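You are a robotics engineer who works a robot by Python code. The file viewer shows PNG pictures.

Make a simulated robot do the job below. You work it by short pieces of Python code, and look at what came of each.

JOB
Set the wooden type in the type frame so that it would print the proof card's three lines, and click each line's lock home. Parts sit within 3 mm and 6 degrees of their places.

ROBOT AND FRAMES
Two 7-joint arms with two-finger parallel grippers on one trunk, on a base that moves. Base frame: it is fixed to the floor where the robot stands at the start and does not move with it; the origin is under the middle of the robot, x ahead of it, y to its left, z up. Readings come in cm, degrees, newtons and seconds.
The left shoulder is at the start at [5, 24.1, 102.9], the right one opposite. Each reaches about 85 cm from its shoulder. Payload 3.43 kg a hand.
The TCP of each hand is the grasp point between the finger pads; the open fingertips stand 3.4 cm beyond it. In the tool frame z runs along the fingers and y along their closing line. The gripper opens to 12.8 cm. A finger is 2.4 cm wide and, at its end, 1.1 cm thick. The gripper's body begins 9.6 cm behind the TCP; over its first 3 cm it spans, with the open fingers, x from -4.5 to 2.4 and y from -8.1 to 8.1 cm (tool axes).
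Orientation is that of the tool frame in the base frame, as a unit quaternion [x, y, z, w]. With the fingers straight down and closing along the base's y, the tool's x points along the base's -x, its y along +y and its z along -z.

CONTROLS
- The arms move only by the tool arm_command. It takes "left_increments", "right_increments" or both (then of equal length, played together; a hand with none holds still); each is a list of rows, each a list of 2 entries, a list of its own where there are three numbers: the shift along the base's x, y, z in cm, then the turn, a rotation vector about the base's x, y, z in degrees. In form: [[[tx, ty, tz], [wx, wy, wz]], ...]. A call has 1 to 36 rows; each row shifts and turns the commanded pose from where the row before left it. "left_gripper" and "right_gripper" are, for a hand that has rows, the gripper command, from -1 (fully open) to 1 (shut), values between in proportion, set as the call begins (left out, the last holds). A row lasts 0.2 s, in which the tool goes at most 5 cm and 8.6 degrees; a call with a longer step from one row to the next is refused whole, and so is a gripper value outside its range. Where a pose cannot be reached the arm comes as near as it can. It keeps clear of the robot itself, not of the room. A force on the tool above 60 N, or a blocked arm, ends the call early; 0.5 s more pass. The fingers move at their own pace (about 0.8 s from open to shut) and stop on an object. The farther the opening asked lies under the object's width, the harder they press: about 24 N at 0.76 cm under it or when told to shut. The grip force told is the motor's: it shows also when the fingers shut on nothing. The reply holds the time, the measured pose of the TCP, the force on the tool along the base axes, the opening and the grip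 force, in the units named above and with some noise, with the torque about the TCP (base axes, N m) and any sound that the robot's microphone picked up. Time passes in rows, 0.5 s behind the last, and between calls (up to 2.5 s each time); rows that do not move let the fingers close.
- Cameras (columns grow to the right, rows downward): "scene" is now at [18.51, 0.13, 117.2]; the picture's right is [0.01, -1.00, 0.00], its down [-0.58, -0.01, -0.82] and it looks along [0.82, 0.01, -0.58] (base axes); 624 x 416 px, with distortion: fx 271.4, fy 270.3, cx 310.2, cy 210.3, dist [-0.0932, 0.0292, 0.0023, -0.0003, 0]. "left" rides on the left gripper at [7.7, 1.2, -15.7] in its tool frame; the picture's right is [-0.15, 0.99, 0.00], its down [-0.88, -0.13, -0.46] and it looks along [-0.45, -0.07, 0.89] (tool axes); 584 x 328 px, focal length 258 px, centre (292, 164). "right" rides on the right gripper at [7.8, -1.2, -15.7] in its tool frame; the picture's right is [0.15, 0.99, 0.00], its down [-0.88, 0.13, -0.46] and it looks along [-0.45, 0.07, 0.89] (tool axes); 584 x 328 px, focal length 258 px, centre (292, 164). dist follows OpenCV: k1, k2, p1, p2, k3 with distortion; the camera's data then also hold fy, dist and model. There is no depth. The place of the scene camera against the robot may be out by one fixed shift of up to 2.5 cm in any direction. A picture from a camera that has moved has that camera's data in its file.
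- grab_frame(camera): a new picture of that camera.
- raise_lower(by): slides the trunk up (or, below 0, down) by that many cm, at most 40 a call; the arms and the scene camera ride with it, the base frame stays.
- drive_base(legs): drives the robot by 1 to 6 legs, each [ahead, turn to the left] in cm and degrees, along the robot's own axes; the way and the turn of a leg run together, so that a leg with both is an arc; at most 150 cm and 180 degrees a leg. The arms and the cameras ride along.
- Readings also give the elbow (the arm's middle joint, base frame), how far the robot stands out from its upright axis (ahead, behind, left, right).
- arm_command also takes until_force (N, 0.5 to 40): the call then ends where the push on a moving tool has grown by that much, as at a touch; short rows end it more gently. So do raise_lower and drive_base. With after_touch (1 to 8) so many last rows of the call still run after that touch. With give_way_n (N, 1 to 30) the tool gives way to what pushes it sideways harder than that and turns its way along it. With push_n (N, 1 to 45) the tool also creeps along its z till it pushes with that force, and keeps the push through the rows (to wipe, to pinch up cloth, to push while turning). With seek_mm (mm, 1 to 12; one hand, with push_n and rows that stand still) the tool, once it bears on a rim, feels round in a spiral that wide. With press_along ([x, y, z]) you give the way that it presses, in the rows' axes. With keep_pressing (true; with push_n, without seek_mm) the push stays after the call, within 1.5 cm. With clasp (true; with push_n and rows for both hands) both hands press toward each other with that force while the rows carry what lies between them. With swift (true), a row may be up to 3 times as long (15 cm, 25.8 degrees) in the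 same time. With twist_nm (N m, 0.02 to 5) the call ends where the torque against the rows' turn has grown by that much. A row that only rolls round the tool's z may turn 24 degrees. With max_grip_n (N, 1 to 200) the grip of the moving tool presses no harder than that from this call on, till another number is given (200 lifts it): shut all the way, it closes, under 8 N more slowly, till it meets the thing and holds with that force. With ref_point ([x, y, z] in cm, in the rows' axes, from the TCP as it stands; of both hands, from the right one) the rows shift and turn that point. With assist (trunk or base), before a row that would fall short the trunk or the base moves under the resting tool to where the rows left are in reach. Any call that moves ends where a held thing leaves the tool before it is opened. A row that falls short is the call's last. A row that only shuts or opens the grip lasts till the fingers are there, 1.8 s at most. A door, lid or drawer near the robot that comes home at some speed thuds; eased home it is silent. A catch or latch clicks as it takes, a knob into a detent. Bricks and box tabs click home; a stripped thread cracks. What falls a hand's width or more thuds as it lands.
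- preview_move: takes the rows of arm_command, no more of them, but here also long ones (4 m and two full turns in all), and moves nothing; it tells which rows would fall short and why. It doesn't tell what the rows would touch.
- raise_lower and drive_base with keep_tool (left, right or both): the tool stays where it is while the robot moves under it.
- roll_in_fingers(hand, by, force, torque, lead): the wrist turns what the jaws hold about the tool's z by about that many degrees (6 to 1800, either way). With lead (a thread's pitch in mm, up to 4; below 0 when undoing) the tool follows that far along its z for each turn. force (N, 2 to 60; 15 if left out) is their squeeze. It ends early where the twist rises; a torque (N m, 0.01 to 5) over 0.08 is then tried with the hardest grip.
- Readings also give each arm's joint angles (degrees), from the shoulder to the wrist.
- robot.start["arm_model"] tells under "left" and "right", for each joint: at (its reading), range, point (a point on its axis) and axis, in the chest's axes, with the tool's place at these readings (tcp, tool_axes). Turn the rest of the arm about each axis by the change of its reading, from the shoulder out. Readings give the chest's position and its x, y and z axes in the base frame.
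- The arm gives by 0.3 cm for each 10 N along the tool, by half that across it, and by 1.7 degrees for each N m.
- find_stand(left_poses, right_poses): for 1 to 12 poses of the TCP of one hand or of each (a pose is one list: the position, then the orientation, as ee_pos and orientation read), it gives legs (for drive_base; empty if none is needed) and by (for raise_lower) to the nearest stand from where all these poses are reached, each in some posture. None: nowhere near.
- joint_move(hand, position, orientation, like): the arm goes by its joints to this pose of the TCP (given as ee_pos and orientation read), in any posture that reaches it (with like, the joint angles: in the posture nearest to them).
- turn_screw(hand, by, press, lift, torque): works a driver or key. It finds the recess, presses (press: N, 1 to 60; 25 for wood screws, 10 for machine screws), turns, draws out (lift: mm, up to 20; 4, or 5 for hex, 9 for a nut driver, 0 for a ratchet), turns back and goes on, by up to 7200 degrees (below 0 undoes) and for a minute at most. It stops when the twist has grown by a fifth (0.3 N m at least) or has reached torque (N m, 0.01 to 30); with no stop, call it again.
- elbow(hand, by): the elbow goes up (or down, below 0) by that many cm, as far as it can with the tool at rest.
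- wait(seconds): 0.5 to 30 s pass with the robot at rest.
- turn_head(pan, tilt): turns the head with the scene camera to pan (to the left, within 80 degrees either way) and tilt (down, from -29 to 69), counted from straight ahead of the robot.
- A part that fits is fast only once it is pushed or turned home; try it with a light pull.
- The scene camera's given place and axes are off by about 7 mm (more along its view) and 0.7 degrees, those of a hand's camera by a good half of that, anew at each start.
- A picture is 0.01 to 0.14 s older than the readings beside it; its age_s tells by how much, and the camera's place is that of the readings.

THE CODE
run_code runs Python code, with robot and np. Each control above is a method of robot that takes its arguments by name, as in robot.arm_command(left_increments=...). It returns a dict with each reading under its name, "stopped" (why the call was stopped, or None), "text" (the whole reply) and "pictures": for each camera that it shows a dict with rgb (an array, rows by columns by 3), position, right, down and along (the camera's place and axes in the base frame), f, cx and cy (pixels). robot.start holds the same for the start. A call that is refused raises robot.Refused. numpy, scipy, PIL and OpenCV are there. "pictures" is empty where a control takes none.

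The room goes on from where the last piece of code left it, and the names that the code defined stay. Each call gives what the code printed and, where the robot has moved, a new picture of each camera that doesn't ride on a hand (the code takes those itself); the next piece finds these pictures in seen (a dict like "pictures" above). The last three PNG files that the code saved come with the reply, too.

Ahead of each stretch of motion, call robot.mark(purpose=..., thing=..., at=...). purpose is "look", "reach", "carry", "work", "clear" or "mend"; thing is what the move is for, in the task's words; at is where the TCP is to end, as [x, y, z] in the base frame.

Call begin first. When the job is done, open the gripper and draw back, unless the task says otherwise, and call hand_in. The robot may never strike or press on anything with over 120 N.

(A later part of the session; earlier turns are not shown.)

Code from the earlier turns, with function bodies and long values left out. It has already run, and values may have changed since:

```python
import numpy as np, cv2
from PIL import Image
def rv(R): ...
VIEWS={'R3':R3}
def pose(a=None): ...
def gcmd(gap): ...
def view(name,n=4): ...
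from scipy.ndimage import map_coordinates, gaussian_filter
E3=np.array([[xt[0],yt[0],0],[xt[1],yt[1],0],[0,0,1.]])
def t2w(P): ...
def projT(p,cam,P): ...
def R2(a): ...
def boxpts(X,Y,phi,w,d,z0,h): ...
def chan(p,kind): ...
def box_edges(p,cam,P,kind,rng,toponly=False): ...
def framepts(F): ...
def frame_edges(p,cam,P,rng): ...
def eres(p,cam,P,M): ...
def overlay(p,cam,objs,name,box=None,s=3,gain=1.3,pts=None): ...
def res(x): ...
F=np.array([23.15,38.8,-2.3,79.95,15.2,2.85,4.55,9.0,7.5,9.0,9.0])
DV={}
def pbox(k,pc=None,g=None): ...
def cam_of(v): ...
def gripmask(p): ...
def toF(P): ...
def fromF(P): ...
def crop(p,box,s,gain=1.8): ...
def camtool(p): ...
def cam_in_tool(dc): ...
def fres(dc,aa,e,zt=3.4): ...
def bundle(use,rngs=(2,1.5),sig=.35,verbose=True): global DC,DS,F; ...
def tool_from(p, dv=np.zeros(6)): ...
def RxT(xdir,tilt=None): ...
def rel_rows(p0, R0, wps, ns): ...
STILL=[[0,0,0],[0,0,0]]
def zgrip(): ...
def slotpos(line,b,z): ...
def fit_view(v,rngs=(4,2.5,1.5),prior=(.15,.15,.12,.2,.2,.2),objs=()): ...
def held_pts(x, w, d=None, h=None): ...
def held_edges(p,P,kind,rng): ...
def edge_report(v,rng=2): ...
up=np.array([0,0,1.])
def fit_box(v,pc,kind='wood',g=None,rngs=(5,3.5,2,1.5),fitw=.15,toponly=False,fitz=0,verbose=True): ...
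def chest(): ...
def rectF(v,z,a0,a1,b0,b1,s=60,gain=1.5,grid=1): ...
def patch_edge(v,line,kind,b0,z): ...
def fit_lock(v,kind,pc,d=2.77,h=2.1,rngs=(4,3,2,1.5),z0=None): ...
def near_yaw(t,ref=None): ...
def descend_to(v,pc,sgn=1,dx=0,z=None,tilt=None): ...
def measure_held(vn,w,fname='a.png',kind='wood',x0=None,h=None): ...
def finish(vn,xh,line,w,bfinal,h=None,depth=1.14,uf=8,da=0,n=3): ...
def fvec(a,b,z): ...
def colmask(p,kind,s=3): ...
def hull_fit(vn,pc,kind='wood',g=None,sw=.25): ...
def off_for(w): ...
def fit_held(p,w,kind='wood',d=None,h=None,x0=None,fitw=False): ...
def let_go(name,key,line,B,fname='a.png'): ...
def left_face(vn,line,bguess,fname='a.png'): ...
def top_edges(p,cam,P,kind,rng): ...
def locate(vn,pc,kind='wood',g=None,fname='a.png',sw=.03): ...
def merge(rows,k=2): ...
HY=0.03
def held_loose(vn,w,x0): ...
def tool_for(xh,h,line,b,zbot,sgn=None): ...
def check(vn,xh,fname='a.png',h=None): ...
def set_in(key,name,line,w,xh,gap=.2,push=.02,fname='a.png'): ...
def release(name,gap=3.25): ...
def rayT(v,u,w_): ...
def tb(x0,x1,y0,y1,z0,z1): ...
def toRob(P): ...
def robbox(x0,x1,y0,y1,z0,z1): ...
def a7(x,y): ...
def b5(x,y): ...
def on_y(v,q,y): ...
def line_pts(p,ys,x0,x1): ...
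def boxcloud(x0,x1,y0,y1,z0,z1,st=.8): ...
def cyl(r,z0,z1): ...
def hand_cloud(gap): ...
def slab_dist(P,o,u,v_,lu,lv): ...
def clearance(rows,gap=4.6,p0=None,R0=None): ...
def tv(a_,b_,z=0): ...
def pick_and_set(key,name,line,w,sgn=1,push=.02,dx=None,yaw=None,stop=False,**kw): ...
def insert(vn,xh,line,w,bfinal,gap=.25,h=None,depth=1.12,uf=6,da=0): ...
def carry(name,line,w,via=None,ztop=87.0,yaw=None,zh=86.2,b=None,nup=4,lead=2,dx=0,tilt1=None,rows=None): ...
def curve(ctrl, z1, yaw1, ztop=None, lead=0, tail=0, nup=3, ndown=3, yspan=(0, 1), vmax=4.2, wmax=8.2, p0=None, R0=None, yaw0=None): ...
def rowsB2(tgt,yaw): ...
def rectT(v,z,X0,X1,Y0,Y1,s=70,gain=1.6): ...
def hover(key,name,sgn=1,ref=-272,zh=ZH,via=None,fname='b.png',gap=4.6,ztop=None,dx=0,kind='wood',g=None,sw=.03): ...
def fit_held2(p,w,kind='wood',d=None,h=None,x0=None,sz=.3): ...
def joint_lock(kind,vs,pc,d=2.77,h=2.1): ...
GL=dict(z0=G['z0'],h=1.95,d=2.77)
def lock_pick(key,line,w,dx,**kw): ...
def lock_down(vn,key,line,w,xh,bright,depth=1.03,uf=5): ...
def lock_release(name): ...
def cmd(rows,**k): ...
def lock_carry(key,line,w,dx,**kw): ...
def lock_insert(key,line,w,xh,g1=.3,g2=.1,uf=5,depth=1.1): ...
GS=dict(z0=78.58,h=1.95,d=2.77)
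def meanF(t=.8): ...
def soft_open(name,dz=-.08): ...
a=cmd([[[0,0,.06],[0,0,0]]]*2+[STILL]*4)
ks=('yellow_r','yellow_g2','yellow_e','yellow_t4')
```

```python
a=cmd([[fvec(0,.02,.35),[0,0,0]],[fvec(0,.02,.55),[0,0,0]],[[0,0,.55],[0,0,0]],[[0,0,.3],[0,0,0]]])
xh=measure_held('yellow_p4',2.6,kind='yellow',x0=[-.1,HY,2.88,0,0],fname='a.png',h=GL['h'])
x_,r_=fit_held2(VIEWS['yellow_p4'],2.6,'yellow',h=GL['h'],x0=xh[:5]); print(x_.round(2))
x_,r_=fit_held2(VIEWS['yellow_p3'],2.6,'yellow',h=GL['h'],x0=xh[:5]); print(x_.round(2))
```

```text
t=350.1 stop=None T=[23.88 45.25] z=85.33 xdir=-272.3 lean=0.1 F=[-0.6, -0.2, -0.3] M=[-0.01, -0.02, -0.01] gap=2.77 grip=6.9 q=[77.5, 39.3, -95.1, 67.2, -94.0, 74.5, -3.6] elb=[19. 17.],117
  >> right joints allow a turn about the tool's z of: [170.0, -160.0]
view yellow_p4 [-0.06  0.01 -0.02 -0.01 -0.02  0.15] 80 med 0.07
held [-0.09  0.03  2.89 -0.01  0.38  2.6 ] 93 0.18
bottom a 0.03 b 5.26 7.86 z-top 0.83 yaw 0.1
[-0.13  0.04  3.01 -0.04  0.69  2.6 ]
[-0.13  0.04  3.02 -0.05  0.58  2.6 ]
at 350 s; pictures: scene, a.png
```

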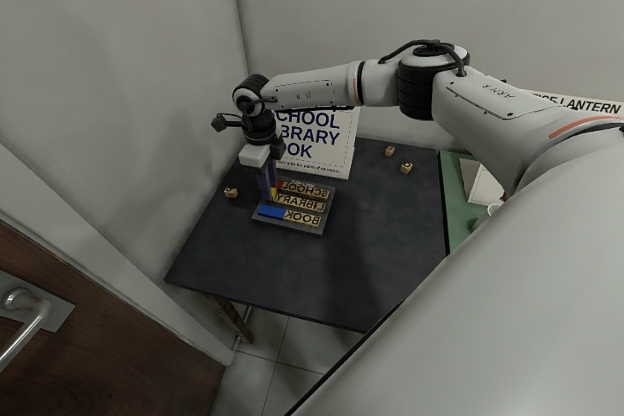

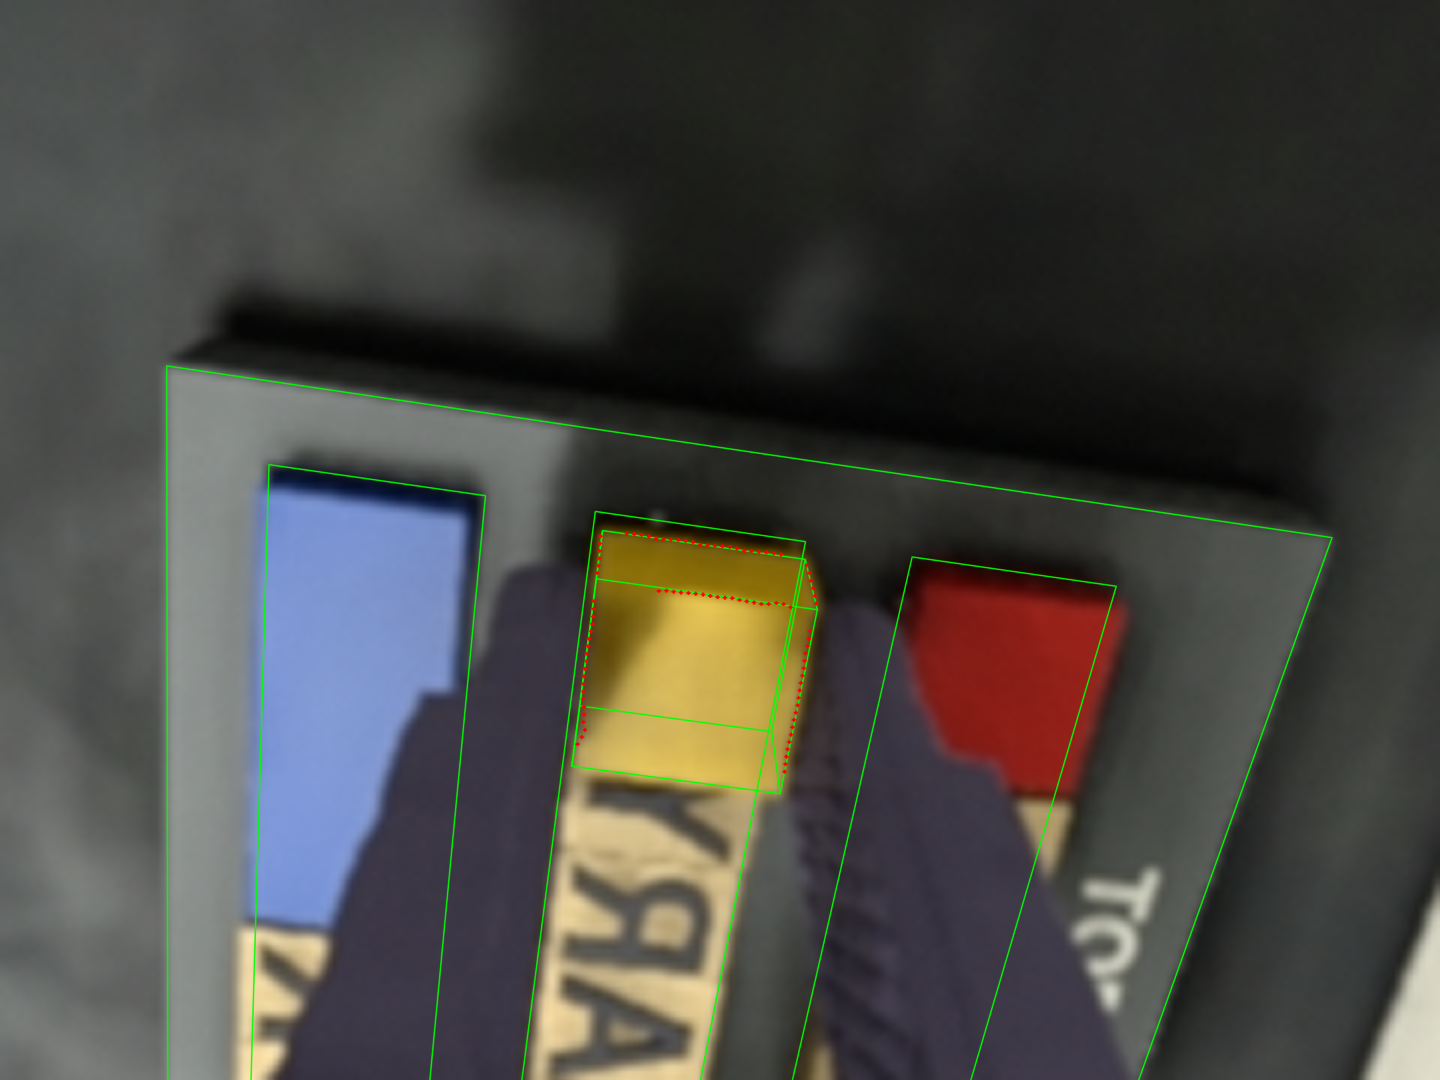

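```python
rows=[[fvec(0,-.08,-.3),[0,0,0]],[fvec(0,-.07,-.3),[0,0,0]],[[0,0,-.25],[0,0,0]],[[0,0,-.2],[0,0,0]],[[0,0,-.2],[0,0,0]],[fvec(0,.04,-.2),[0,0,0]],[fvec(0,.04,-.17),[0,0,0]]]+[[[0,0,-.12],[0,0,0]]]*3+[STILL]*3
a=cmd(rows,until_force=5.5)
B=check('yellow_d',xh,None,h=GL['h']); print('force a,b,z',(R2(F[2]).T@E3.T@np.array(a.get('right_mean force',a['right_force']))).round(2))
ks=('yellow_r','yellow_e','yellow_d')
Image.fromarray(np.vstack([rectF(k,80.48,-1.7,1.7,1,9.5,90,1.3) for k in ks])).save('b.png')
```

```text
t=352.8 stop=None T=[23.91 45.11] z=83.32 xdir=-272.3 lean=0.1 F=[0.3, 0.2, 3.3] M=[0.0, 0.05, 0.02] gap=2.77 grip=6.3 q=[75.6, 38.4, -95.4, 65.4, -94.6, 72.5, -4.3] elb=[19. 17.],116
  >> left_mean force: [0.37, 0.49, -0.03]
  >> right_mean force: [-0.38, -0.26, 3.95]
  >> right joints allow a turn about the tool's z of: [170.0, -160.0]
view yellow_d [-0.09 -0.03 -0.05  0.02 -0.03  0.09] 85 med 0.08
bottom a 0.03 b 5.13 7.73 z-top -1.09 yaw 0.0
force a,b,z [-0.25 -0.38  3.95]
at 353 s; pictures: scene, b.png
```

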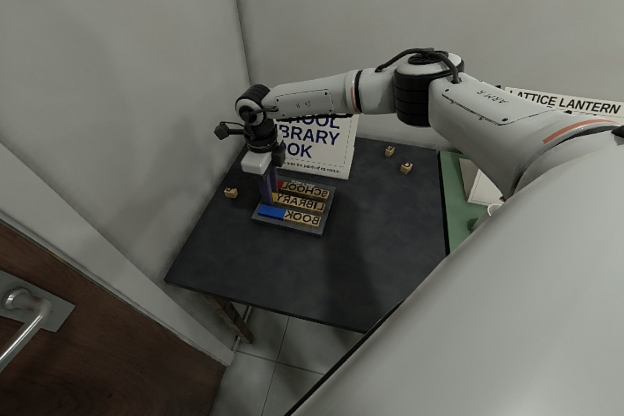

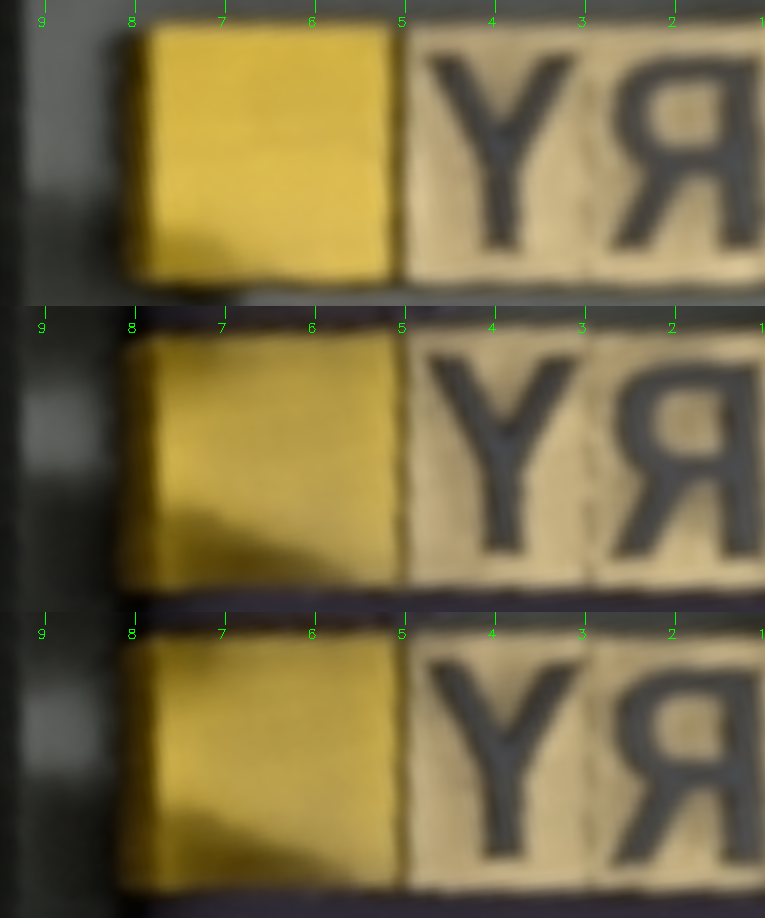

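```python
p,_=pose(); robot.mark(purpose='work',thing='yellow lock: press home',at=(p+np.array(fvec(0,.08,0))).round(1).tolist())
rows=[[fvec(0,.02,.13),[0,0,0]],[fvec(0,.06,.05),[0,0,0]],[fvec(0,.05,0),[0,0,0]],[fvec(0,0,-.08),[0,0,0]],[fvec(0,0,-.07),[0,0,0]]]+[STILL]*3
a=cmd(rows)
B=check('yellow_d2',xh,None,h=GL['h']); print('force a,b,z',(R2(F[2]).T@E3.T@np.array(a.get('right_mean force',a['right_force']))).round(2))
ks=('yellow_r','yellow_d','yellow_d2')
Image.fromarray(np.vstack([rectF(k,80.48,-1.7,1.7,1,9.5,90,1.3) for k in ks])).save('b.png')
```

```text
t=354.5 stop=None T=[23.89 45.18] z=83.39 xdir=-272.3 lean=0.4 F=[-0.5, -3.2, 1.7] M=[-0.09, 0.01, -0.04] gap=2.77 grip=6.5 q=[75.6, 38.1, -95.4, 65.1, -94.6, 72.7, -4.2] elb=[19. 17.],116
  >> left_mean force: [-0.01, -0.55, 0.46]
  >> right_mean force: [-0.54, -2.35, 2.37]
  >> right joints allow a turn about the tool's z of: [170.0, -160.0]
view yellow_d2 [-0.04 -0.04 -0.28  0.02  0.05  0.11] 87 med 0.08
bottom a 0.02 b 5.18 7.78 z-top -1.09 yaw -0.0
force a,b,z [ 0.38 -2.38  2.37]
at 355 s; pictures: scene, b.png
```

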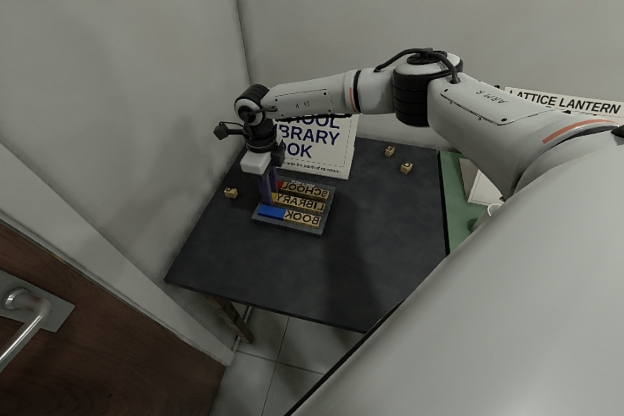

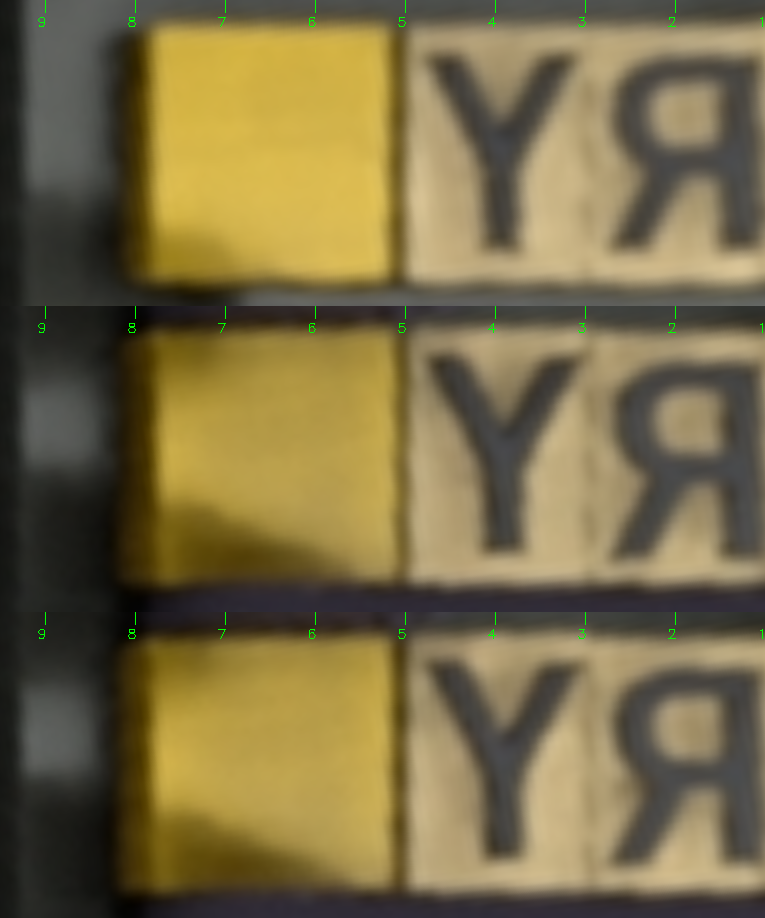

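```python
a=cmd([[fvec(0,-.02,-.07),[0,0,0]]]*2+[STILL]*3)
B=check('yellow_d3',xh,None,h=GL['h']); print('force a,b,z',(R2(F[2]).T@E3.T@np.array(a.get('right_mean force',a['right_force']))).round(2))
ks=('yellow_g2','yellow_d3','blue_g2','red_e')
ims=[cv2.resize(np.asarray(VIEWS[k]['rgb'])[100:170,245:355],None,fx=6,fy=6,interpolation=cv2.INTER_CUBIC) for k in ks]
Image.fromarray((np.clip(np.vstack([np.hstack(ims[:2]),np.hstack(ims[2:])])/255.,0,1)**.55*255).astype(np.uint8)).save('a.png')
```

```text
t=355.6 stop=None T=[23.89 45.17] z=83.38 xdir=-272.3 lean=0.2 F=[-0.4, -2.9, 3.4] M=[-0.04, 0.03, -0.08] gap=2.77 grip=6.0 q=[75.6, 38.2, -95.4, 65.2, -94.5, 72.6, -4.2] elb=[19. 17.],116
  >> left_mean force: [0.14, 0.02, -0.19]
  >> right_mean force: [-0.1, -2.23, 4.22]
  >> right joints allow a turn about the tool's z of: [170.0, -160.0]
view yellow_d3 [ 0.07 -0.09 -0.06  0.06  0.08  0.15] 84 med 0.08
bottom a 0.01 b 5.19 7.79 z-top -1.09 yaw -0.0
force a,b,z [ 0.75 -2.1   4.22]
at 356 s; pictures: scene, a.png
```

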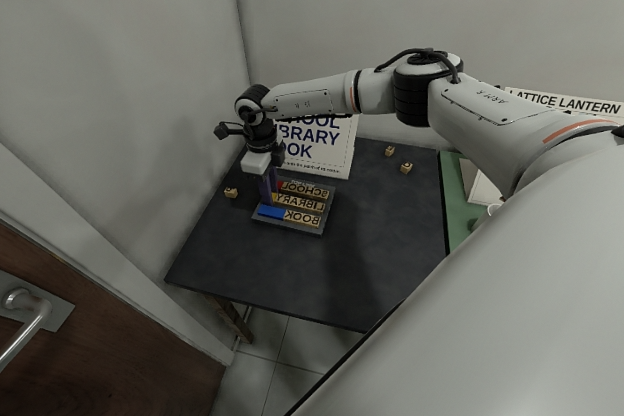

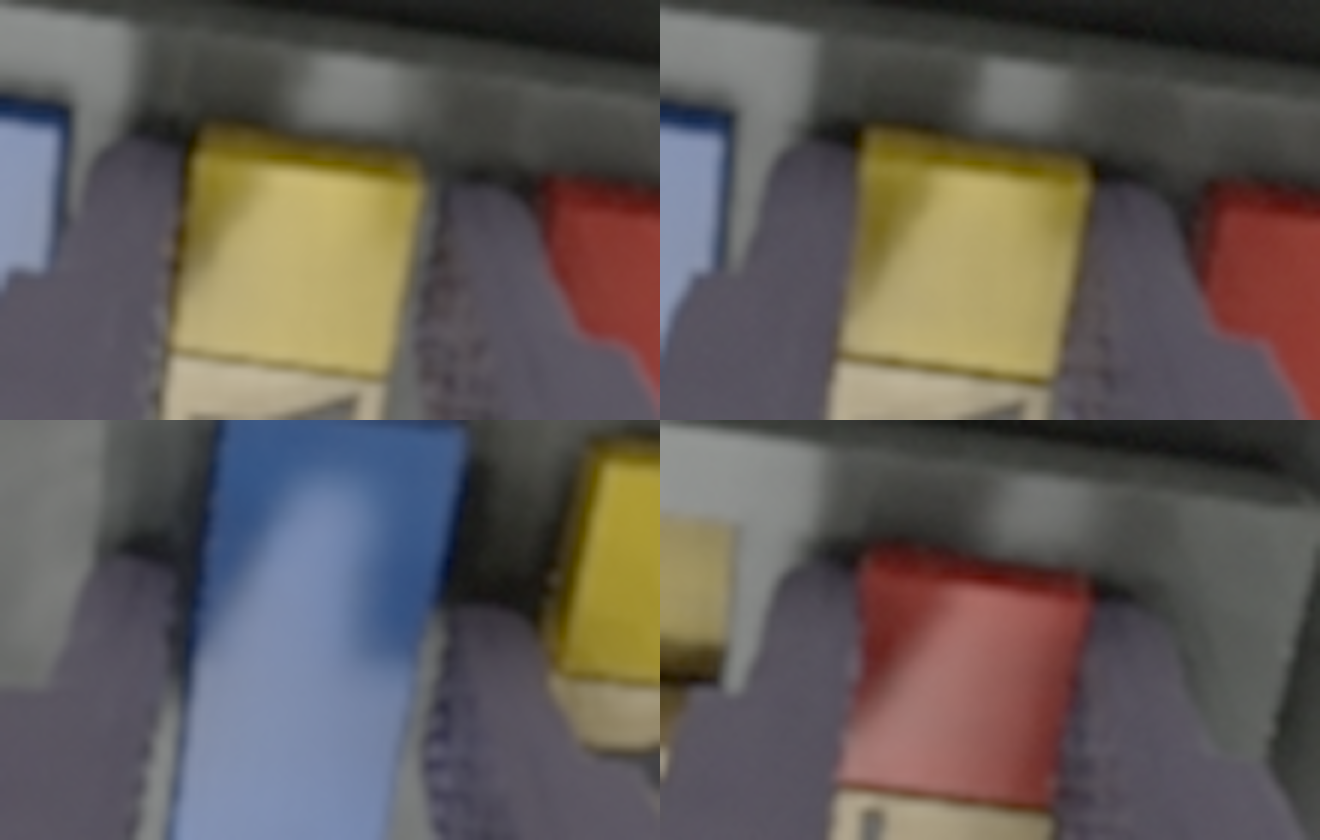

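```python
for k in VIEWS:
    if k in DV and np.any(DV[k]) and 'a' in VIEWS[k]:
        pt,Rt=tool_from(VIEWS[k],DV[k]); q=toF(pt)
        if q[2]<83.7 and abs(q[0])<6 and abs(q[1])<9:
            a_=VIEWS[k]['a']; print(k,q.round(2),'raw',round(tool_from(VIEWS[k],np.zeros(6))[0][2],2),a_['right_force'],a_['right_finger_gap'],a_.get('heard'))
```

```text
p2 [ 4.51 -6.95 83.32] raw 83.3 [-1.3, -0.2, 0.6] 2.7 None
C_e [ 4.5  -4.72 83.36] raw 83.34 [0.6, 2.2, 1.3] 2.68 None
C_f [ 4.48 -4.78 83.31] raw 83.29 [1.1, 4.4, 1.5] 2.68 None
H_d [ 4.45 -2.51 83.37] raw 83.31 [3.1, 0.0, 1.2] 2.67 None
O1_d [ 4.5  -0.25 83.3 ] raw 83.33 [0.1, 0.8, -0.2] 2.68 None
O2_d [ 4.52  2.22 83.35] raw 83.3 [-1.5, 2.1, 4.2] 2.71 None
L2_d [ 4.56  4.62 83.31] raw 83.24 [0.3, -2.2, 4.2] 2.69 None
L1_d [-6.000e-02 -7.030e+00  8.349e+01] raw 83.48 [1.2, 0.0, 1.7] 2.7 None
I_d [-0.1  -4.64 83.43] raw 83.46 [1.6, 0.8, 4.2] 2.69 None
B1_d [ 7.000e-02 -3.240e+00  8.342e+01] raw 83.47 [-0.5, -0.7, 2.4] 2.7 None
B2_d [-4.51 -6.92 83.34] raw 83.42 [2.0, 1.3, 2.9] 2.68 None
O3_d [-4.48 -4.13 83.38] raw 83.44 [-0.7, 0.9, 0.6] 2.72 None
O4_d [-4.58 -1.88 83.38] raw 83.36 [1.5, 0.1, -0.4] 2.71 None
K_d [-4.57  0.42 83.38] raw 83.38 [2.4, -0.3, 2.0] 2.71 None
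R1_d [-3.000e-02 -1.480e+00  8.332e+01] raw 83.29 [-0.1, 0.3, 3.0] 2.68 None
R1_e [ 0.   -1.63 83.32] raw 83.27 [-0.9, 1.4, 2.0] 2.68 None
A_d [-1.000e-02  5.100e-01  8.354e+01] raw 83.53 [0.1, 0.3, 3.2] 2.69 None
A_e [-1.000e-02  4.800e-01  8.353e+01] raw 83.49 [-0.7, -0.4, 7.9] 2.69 None
R2_d [-6.000e-02  2.360e+00  8.342e+01] raw 83.38 [-0.2, 1.5, 3.7] 2.69 None
Y_d [-7.000e-02  4.600e+00  8.336e+01] raw 83.31 [3.0, -0.1, 1.7] 2.7 None
red_d [ 4.47  6.4  83.39] raw 83.33 [0.2, 0.5, 1.6] 2.74 None
red_e [ 4.49  6.44 83.29] raw 83.38 [1.4, 2.5, 9.1] 2.71 pop
red_f [ 4.5  6.3 83.3] raw 83.33 [-0.1, 2.2, 0.1] 2.71 None
red_t [ 4.48  6.43 83.47] raw 83.53 [1.2, -0.3, -3.0] 2.77 None
yellow_d [-0.    6.52 83.33] raw 83.3 [0.3, 0.2, 3.3] 2.77 None
blue_d [-4.56  4.36 83.35] raw 83.24 [3.3, 0.2, 1.4] 2.77 snap
blue_g2 [-4.53  4.38 83.3 ] raw 83.28 [0.5, 0.2, 0.3] 3.46 None
blue_p2 [-4.54  4.38 83.35] raw 83.28 [1.0, 1.0, -0.4] 2.77 None
blue_t [-4.52  4.33 83.49] raw 83.38 [-0.2, -0.4, -0.5] 2.77 pop
blue_o [-4.5   4.38 83.3 ] raw 83.24 [1.1, 0.2, 0.0] 3.24 None
yellow_g2 [3.000e-02 6.530e+00 8.339e+01] raw 83.44 [-0.3, 0.3, -0.3] 3.24 None
yellow_t2 [1.000e-02 6.470e+00 8.345e+01] raw 83.33 [0.1, 1.1, -1.0] 2.8 None
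yellow_t3 [3.000e-02 6.430e+00 8.356e+01] raw 83.63 [-0.3, 1.8, -0.4] 2.8 None
yellow_e [-6.000e-02  6.520e+00  8.334e+01] raw 83.39 [0.0, 0.1, 0.8] 2.77 None
yellow_t4 [-0.    6.55 83.42] raw 83.44 [-0.3, 0.1, 0.8] 2.77 None
yellow_d2 [-2.000e-02  6.590e+00  8.333e+01] raw 83.11 [-0.5, -3.2, 1.7] 2.77 None
yellow_d3 [-3.000e-02  6.580e+00  8.333e+01] raw 83.33 [-0.4, -2.9, 3.4] 2.77 None
at 356 s; pictures: none, as the robot has not moved
```

```python
p,_=pose(); robot.mark(purpose='mend',thing='yellow lock: grip higher and press home',at=(p+[0,0,.2]).round(1).tolist())
a=cmd([[fvec(0,-.05,.2),[0,0,0]],STILL,STILL],right_gripper=gcmd(3.15))
if a['right_finger_gap']>3 and not a.get('heard'):
    a=cmd([[[0,0,.22],[0,0,0]],STILL])
    view('yellow_g3',6); fit_view('yellow_g3'); print(toF(tool_from(VIEWS['yellow_g3'],DV['yellow_g3'])[0]).round(2))
```

```text
t=356.7 stop=None T=[24.09 45.23] z=83.31 xdir=-272.3 lean=0.2 F=[-1.1, 0.6, 0.6] M=[-0.01, 0.02, -0.01] gap=3.46 grip=0.0 q=[75.6, 38.3, -95.3, 65.1, -94.5, 72.6, -4.4] elb=[19. 17.],116
  >> left_mean force: [-0.23, 0.32, -0.15]
  >> right_mean force: [-0.35, -0.18, 1.19]
  >> right joints allow a turn about the tool's z of: [170.0, -160.0]
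  >> heard: pop
at 357 s; pictures: scene
```

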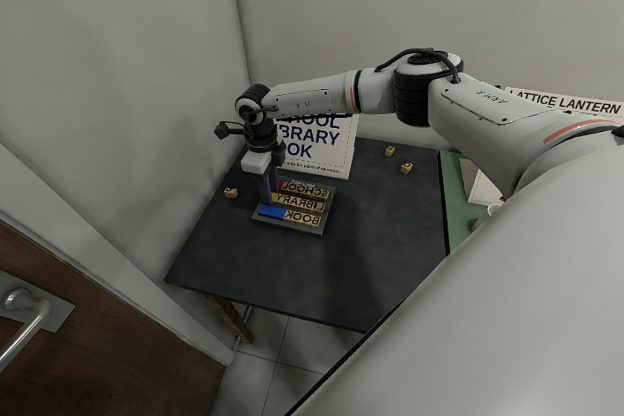

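```python
f=meanF(1.0)
view('yellow_o',8); fit_view('yellow_o'); print(toF(tool_from(VIEWS['yellow_o'],DV['yellow_o'])[0]).round(2))
ks=('yellow_d3','yellow_o')
ims=[cv2.resize(np.asarray(VIEWS[k]['rgb'])[100:200,205:395],None,fx=6,fy=6,interpolation=cv2.INTER_CUBIC) for k in ks]
Image.fromarray((np.clip(np.vstack(ims)/255.,0,1)**.6*255).astype(np.uint8)).save('a.png')
Image.fromarray(np.hstack([rectF(k,80.48,-7,7,3,9.5,80,1.6) for k in ('yellow_g2','yellow_d3','yellow_o')])).save('b.png')
```

```text
357.7 mean force a,b,z [ 0.1   0.07 -0.29] M [-0.02, 0.03, -0.01] heard None gap 3.14 0.0
view yellow_o [-0.07 -0.    0.    0.04 -0.02  0.08] 87 med 0.1
[8.000e-02 6.570e+00 8.333e+01]
at 358 s; pictures: scene, a.png, b.png
```

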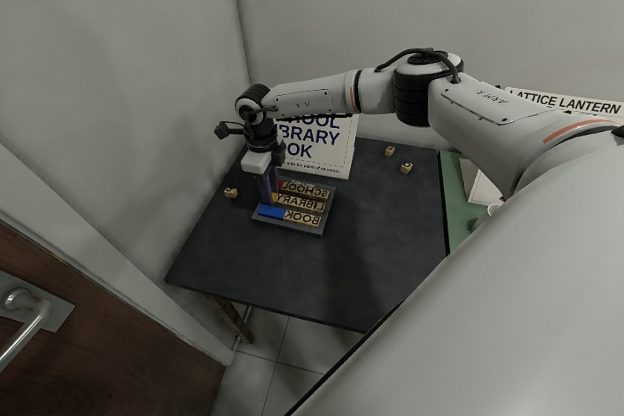

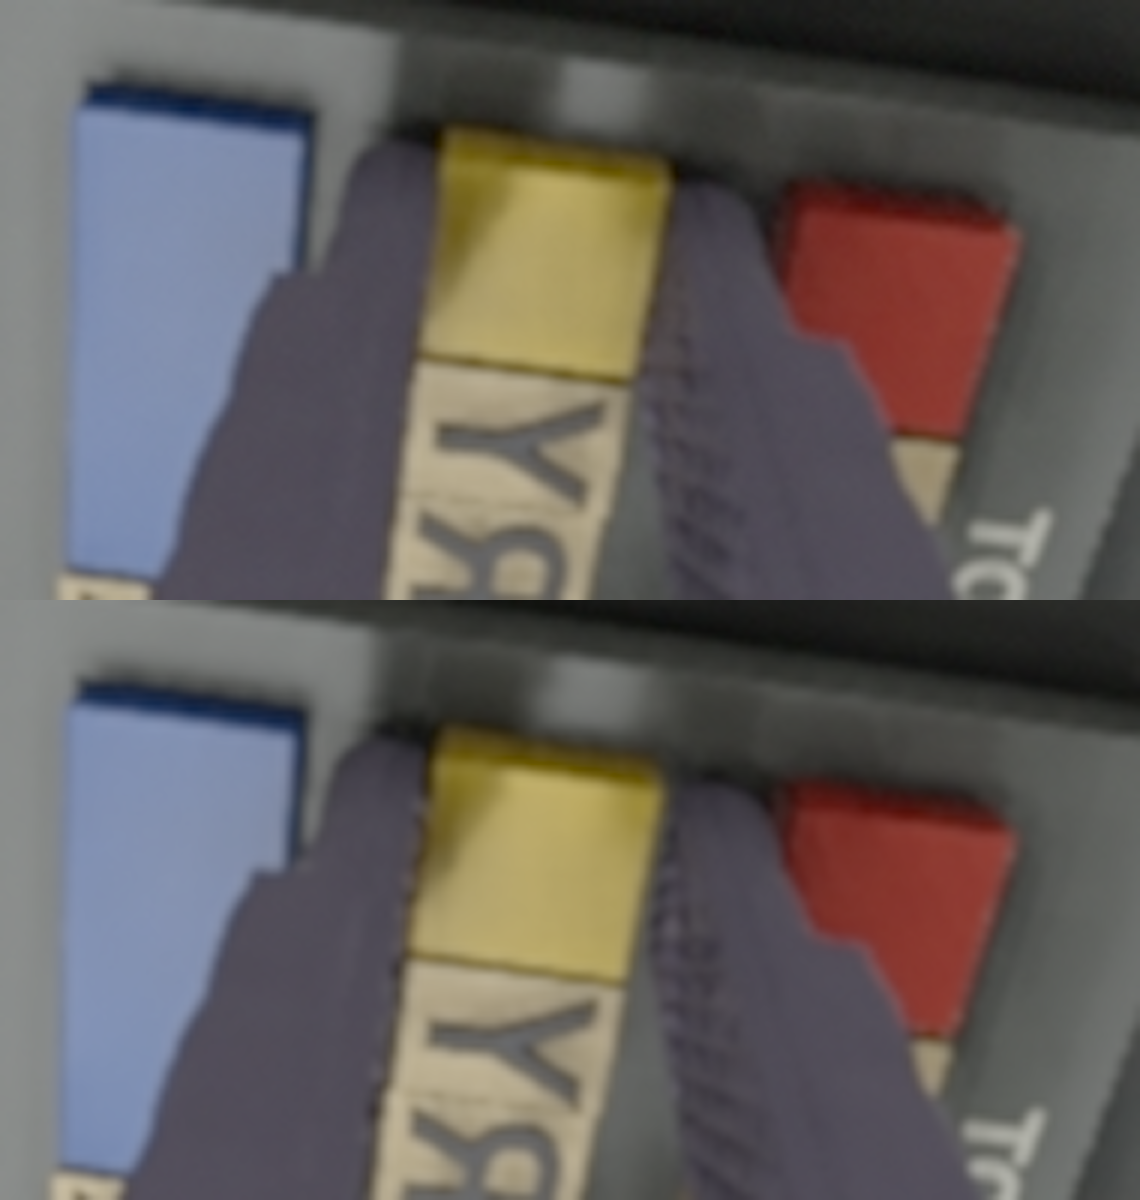

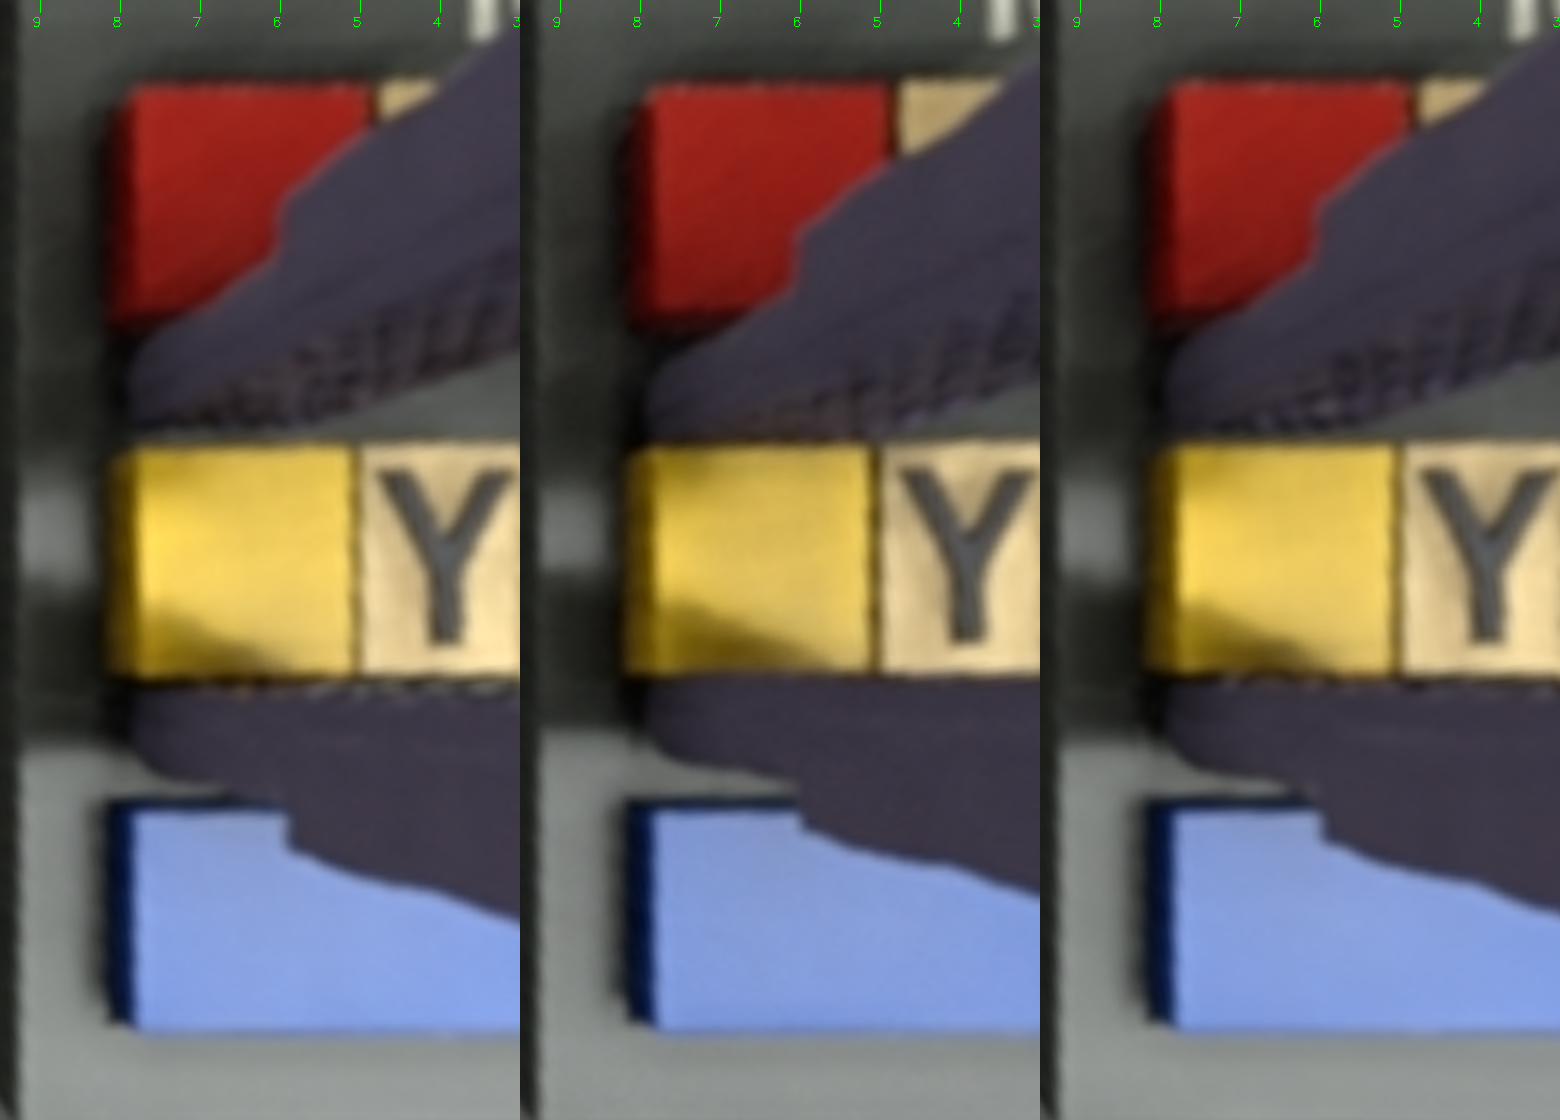

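```python
def edgepos(vn,p0,dirv,alongv,n=12,span=.35,z=80.48,ch=None):
    p=VIEWS[vn];cam=cam_of(vn); img=np.asarray(p['rgb'],float); img=img.sum(-1) if ch is None else img@np.array(ch,float)
    ts=np.arange(-span,span+1e-6,.01); pr=0
    for s in np.linspace(-1,1,n):
        Q=np.array([[*(np.array(p0)+t*np.array(dirv)+s*np.array(alongv)),z] for t in ts]); uv=projT(p,cam,fromF(Q))
        pr=pr+map_coordinates(img,[uv[:,1],uv[:,0]],order=3)
    g=np.abs(np.gradient(pr)); w=np.clip(g-.4*g.max(),0,None); return (ts*w).sum()/w.sum()
E={'red far':((5.9,6.5),(1,0),(0,1),(1,0,-1)),'L far':((5.95,4.45),(1,0),(0,.2),None),'red left':((4.6,7.8),(0,1),(.8,0),(1,0,0)),'red near':((3.1,7.45),(1,0),(0,.2),(1,0,0)),
   'blue near':((-5.9,5),(1,0),(0,2),(-1,0,1)),'K near':((-5.9,0),(1,0),(0,.6),(1,0,-1)),'blue far':((-3.12,7),(1,0),(0,.6),None),'blue left':((-4.5,7.8),(0,1),(1,0),None),'blue right':((-5.2,1.05),(0,1),(.4,0),(-1,0,1)),
   'Y far':((1.4,4),(1,0),(0,.6),None),'yel far':((1.4,6.5),(1,0),(0,.8),None)}
ks=('yellow_g2','yellow_t2','yellow_e','yellow_t4','yellow_d','yellow_d2','yellow_d3','yellow_o')
print(' '*11,ks)
for n_,(p0,d_,al,ch) in E.items(): print(f'{n_:11s}',np.round([edgepos(k,p0,d_,al,ch=ch) for k in ks],3))
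```

```text
('yellow_g2', 'yellow_t2', 'yellow_e', 'yellow_t4', 'yellow_d', 'yellow_d2', 'yellow_d3', 'yellow_o')
red far     [0.021 0.023 0.024 0.021 0.031 0.024 0.026 0.06 ]
L far       [-0.067  0.03   0.032  0.03   0.038  0.04   0.035 -0.011]
red left    [0.044 0.052 0.033 0.032 0.03  0.029 0.031 0.047]
red near    [0.034 0.021 0.015 0.017 0.013 0.029 0.025 0.07 ]
blue near   [-0.033 -0.027 -0.029 -0.028 -0.028 -0.021 -0.026 -0.022]
K near      [-0.075 -0.129 -0.133 -0.128 -0.126 -0.131 -0.134 -0.131]
blue far    [-0.038  0.01  -0.005  0.     0.006  0.007  0.006  0.003]
blue left   [0.022 0.021 0.023 0.023 0.021 0.023 0.023 0.023]
blue right  [-0.037 -0.059 -0.06  -0.062 -0.071 -0.068 -0.067 -0.053]
Y far       [0.012 0.014 0.03  0.016 0.016 0.033 0.038 0.022]
yel far     [-0.007  0.05  -0.032  0.039  0.026  0.01   0.001  0.013]
at 358 s; pictures: none, as the robot has not moved
```

```python
def hop(vn,line,b,name,zh=85.1,grip=None,da=0):
    pt,Rt=tool_from(VIEWS[vn],DV[vn]); Rg=RxT(F[2]+90); pg=slotpos(line,b,zh)+Rg[:,1]*(-HY)
    robot.mark(purpose='mend',thing=name,at=t2w(pg-up*1.6).round(1).tolist())
    s=R2(F[2])@[da,0,0]
    a=cmd(rel_rows(pt,Rt,[(pt+s+up*.6,Rt),(pt+s+up*1.5,Rt)],[1,1])) if False else None
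    z=lambda p,zz:np.r_[p[:2],zz]
    wp=[(pt+s+up*.6,Rt),(pt+s+up*1.5,Rt),(z(pt*.85+pg*.15,85.6),Rg),(z(pt*.5+pg*.5,85.8),Rg),(z(pt*.12+pg*.88,85.5),Rg),(pg,Rg)]
    rows=rel_rows(pt,Rt,wp,[1]*6)
    assert clearance(rows,3.5)>1
    return cmd(rows) if grip is None else cmd(rows,right_gripper=grip)
a=hop('yellow_o',1,6.42,'red lock: lift clear and press home again',da=-.05)
view('red_h2',6); fit_view('red_h2'); pt,Rt=tool_from(VIEWS['red_h2'],DV['red_h2']); print(toF(pt).round(2))
c=slotpos(1,6.4,0); xy=locate('red_h2',np.array([c[0],c[1],F[2],2.85]),'red',GS,'b.png'); print(toF(np.r_[xy[:2],0]))
```

```text
clearance card, lantern card, back wall, left wall [ 6.3 48.  24.4  7.2] at rows [5 5 5 0]
t=359.3 stop=None T=[28.22 44.77] z=85.03 xdir=-272.3 lean=0.2 F=[-0.1, -1.2, 0.0] M=[0.01, 0.03, 0.01] gap=3.14 grip=0.0 q=[76.8, 38.0, -93.5, 56.7, -92.1, 74.4, -13.3] elb=[19. 18.],117
  >> right joints allow a turn about the tool's z of: [180.0, -150.0]
view red_h2 [-0.   -0.07 -0.01 -0.01 -0.04  0.07] 93 med 0.08
[ 4.37  6.4  85.06]
hull [28.53 44.91 -4.72  2.79 -0.08] rms 0.8
fit [28.5  45.12 -2.06  2.82] 73 edges 5 med 0.07 moved [ 0.04 -0.01  0.3 ]
[4.54868812 6.39398589 0.        ]
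at 359 s; pictures: scene, b.png
```

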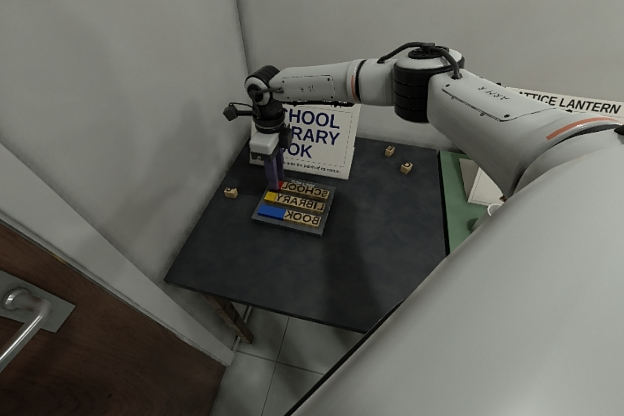

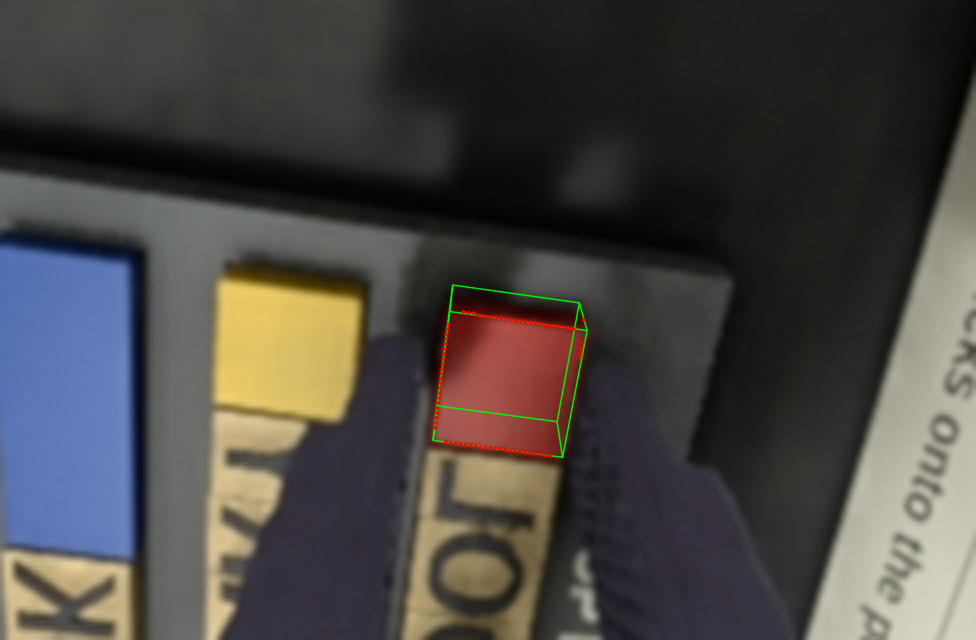

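```python
Rg=RxT(F[2]+90); pg=slotpos(1,6.45,83.52)+R2(F[2])@[.0,0,0]; print((pg-pt).round(2)); H=pt[2]-pg[2]
a=cmd(rel_rows(pt,Rt,[(pg+[0,0,H*.75],Rg),(pg+[0,0,H*.3],Rg),(pg,Rg)],[2,2,2]),until_force=3)
view('red_g2',6); fit_view('red_g2'); pt,Rt=tool_from(VIEWS['red_g2'],DV['red_g2']); print(toF(pt).round(2), toF(pg).round(2))
```

```text
[ 0.14  0.05 -1.54]
t=361.0 stop=None T=[28.51 44.84] z=83.53 xdir=-272.2 lean=0.1 F=[-0.3, -0.4, 0.3] M=[0.0, 0.01, -0.02] gap=3.14 grip=0.0 q=[75.3, 36.5, -93.8, 53.9, -92.4, 73.2, -14.3] elb=[18. 18.],116
  >> right joints allow a turn about the tool's z of: [180.0, -150.0]
view red_g2 [ 0.04 -0.04 -0.01  0.01  0.02  0.01] 85 med 0.07
[ 4.53  6.41 83.45] [ 4.51  6.45 83.52]
at 361 s; pictures: scene
```

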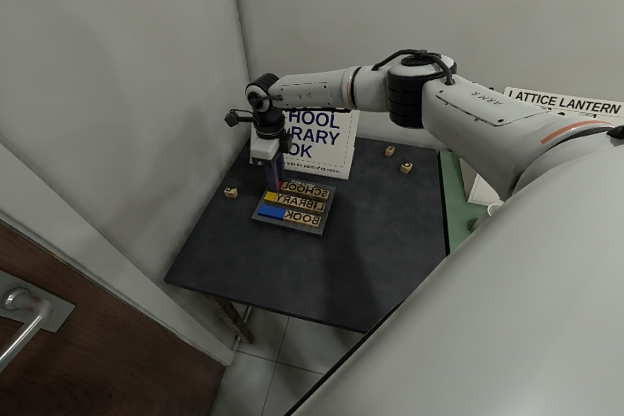

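```python
a=cmd([[fvec(-.02,0,.07),[0,0,0]],STILL,STILL,STILL],right_gripper=gcmd(2.0),max_grip_n=10)
if 2.6<a['right_finger_gap']<2.9:
    a=cmd([[[0,0,.15],[0,0,0]],[fvec(0,.03,.4),[0,0,0]],[[0,0,.55],[0,0,0]],[[0,0,.35],[0,0,0]]])
    xh=measure_held('red_p4',2.85,kind='red',x0=[-.03,HY,2.98,0,0],fname='a.png',h=GL['h'])
```

```text
t=362.6 stop=None T=[28.51 44.84] z=83.55 xdir=-272.2 lean=0.1 F=[-0.4, 0.0, 0.2] M=[0.03, 0.0, -0.01] gap=2.76 grip=7.7 q=[75.4, 36.6, -93.8, 54.0, -92.4, 73.3, -14.2] elb=[18. 18.],116
  >> left_mean force: [-0.01, -0.21, 0.27]
  >> right_mean force: [-0.18, 0.29, 0.02]
  >> right joints allow a turn about the tool's z of: [180.0, -150.0]
t=363.9 stop=None T=[28.45 44.81] z=85.03 xdir=-272.2 lean=0.1 F=[-0.1, 0.4, 0.5] M=[-0.01, 0.02, -0.01] gap=2.76 grip=8.9 q=[76.8, 37.4, -93.5, 55.7, -92.3, 74.8, -13.5] elb=[19. 18.],117
  >> right joints allow a turn about the tool's z of: [180.0, -150.0]
view red_p4 [-0.   -0.03  0.01 -0.01 -0.02  0.07] 85 med 0.09
held [-0.02  0.03  3.    0.   -0.12  2.85] 91 0.17
bottom a 4.53 b 4.98 7.83 z-top 0.44 yaw -0.0
at 364 s; pictures: scene, a.png
```

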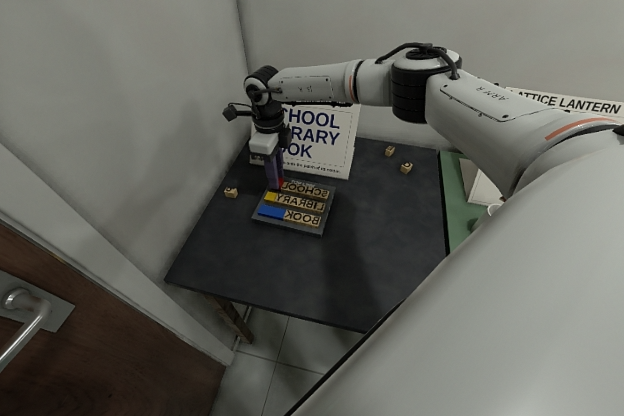

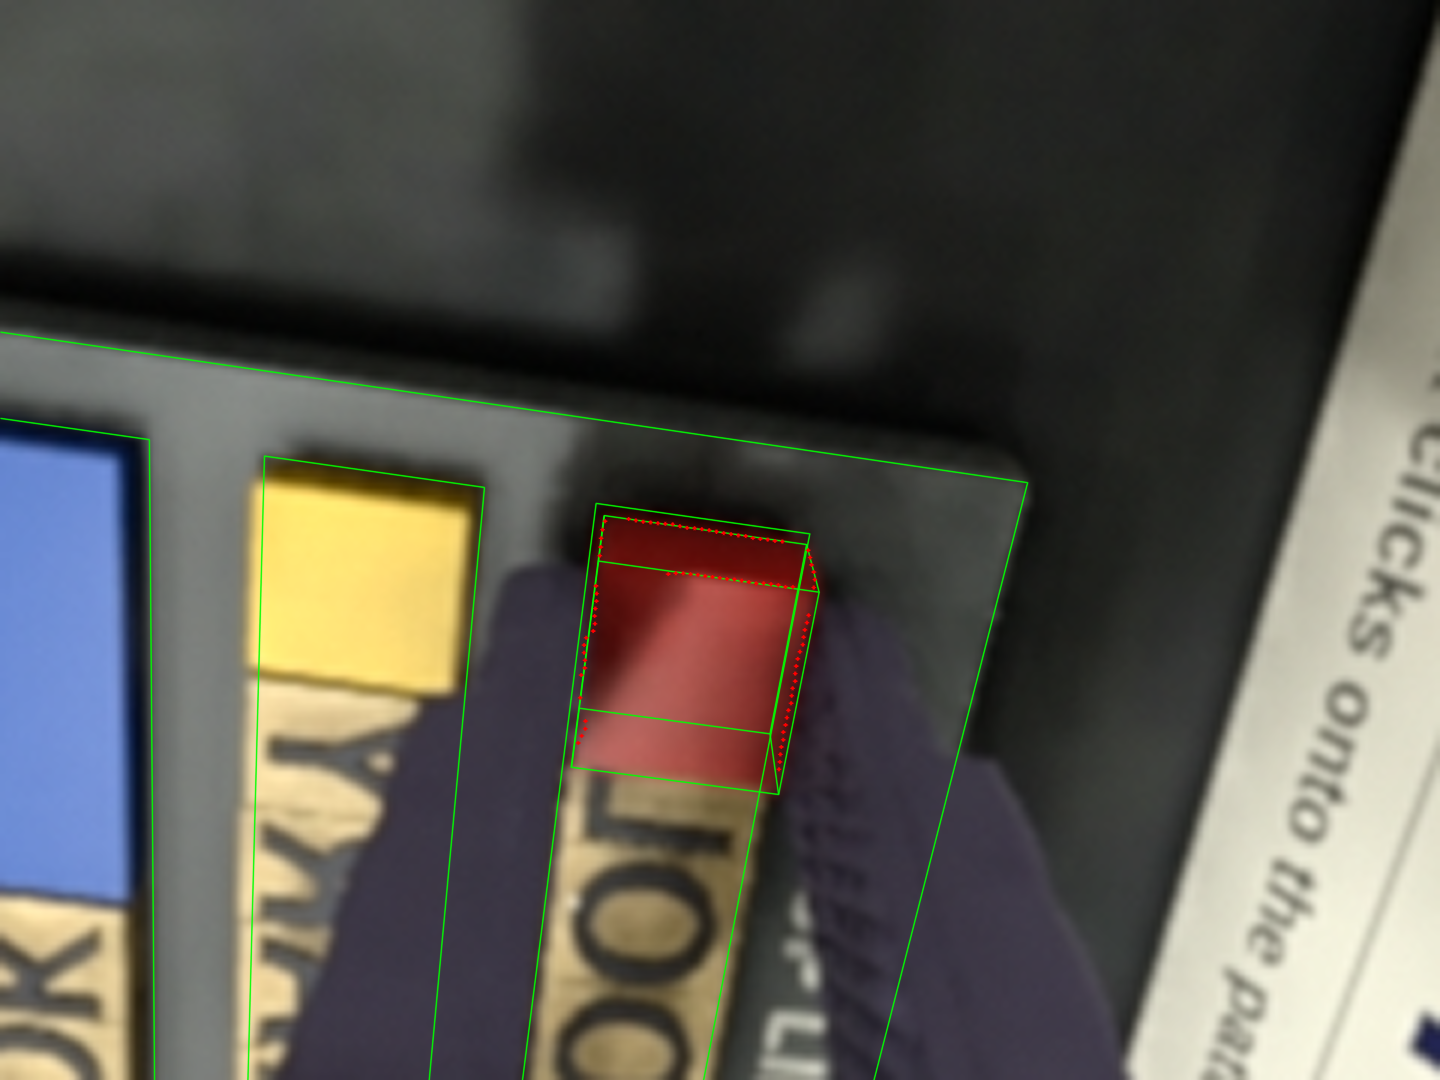

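```python
rows=[[fvec(.01,-.06,-.15),[0,0,0]],[fvec(.01,-.05,-.2),[0,0,0]],[[0,0,-.2],[0,0,0]]]+[[[0,0,-.245],[0,0,0]]]*3+[[[0,0,-.11],[0,0,0]]]*3+[STILL]*3
a=cmd(rows,until_force=5.5)
B=check('red_d',xh,None,h=GL['h']); print(toF(tool_from(VIEWS['red_d'],DV['red_d'])[0]).round(2)); print('force a,b,z',(R2(F[2]).T@E3.T@np.array(a.get('right_mean force',a['right_force']))).round(2))
```

```text
t=366.4 stop=None T=[28.3  44.84] z=83.54 xdir=-272.2 lean=0.1 F=[-1.1, -0.5, 4.3] M=[0.02, 0.03, -0.01] gap=2.76 grip=8.1 q=[75.3, 36.5, -93.6, 53.9, -92.5, 73.3, -14.3] elb=[18. 18.],116
  >> left_mean force: [0.04, 0.28, 0.06]
  >> right_mean force: [-1.06, -0.83, 4.67]
  >> right joints allow a turn about the tool's z of: [180.0, -150.0]
  >> heard: snap
view red_d [ 0.02  0.03 -0.04 -0.    0.01  0.09] 85 med 0.09
bottom a 4.51 b 4.94 7.79 z-top -0.99 yaw -0.0
[ 4.48  6.42 83.54]
force a,b,z [-0.67 -1.17  4.67]
at 366 s; pictures: scene
```

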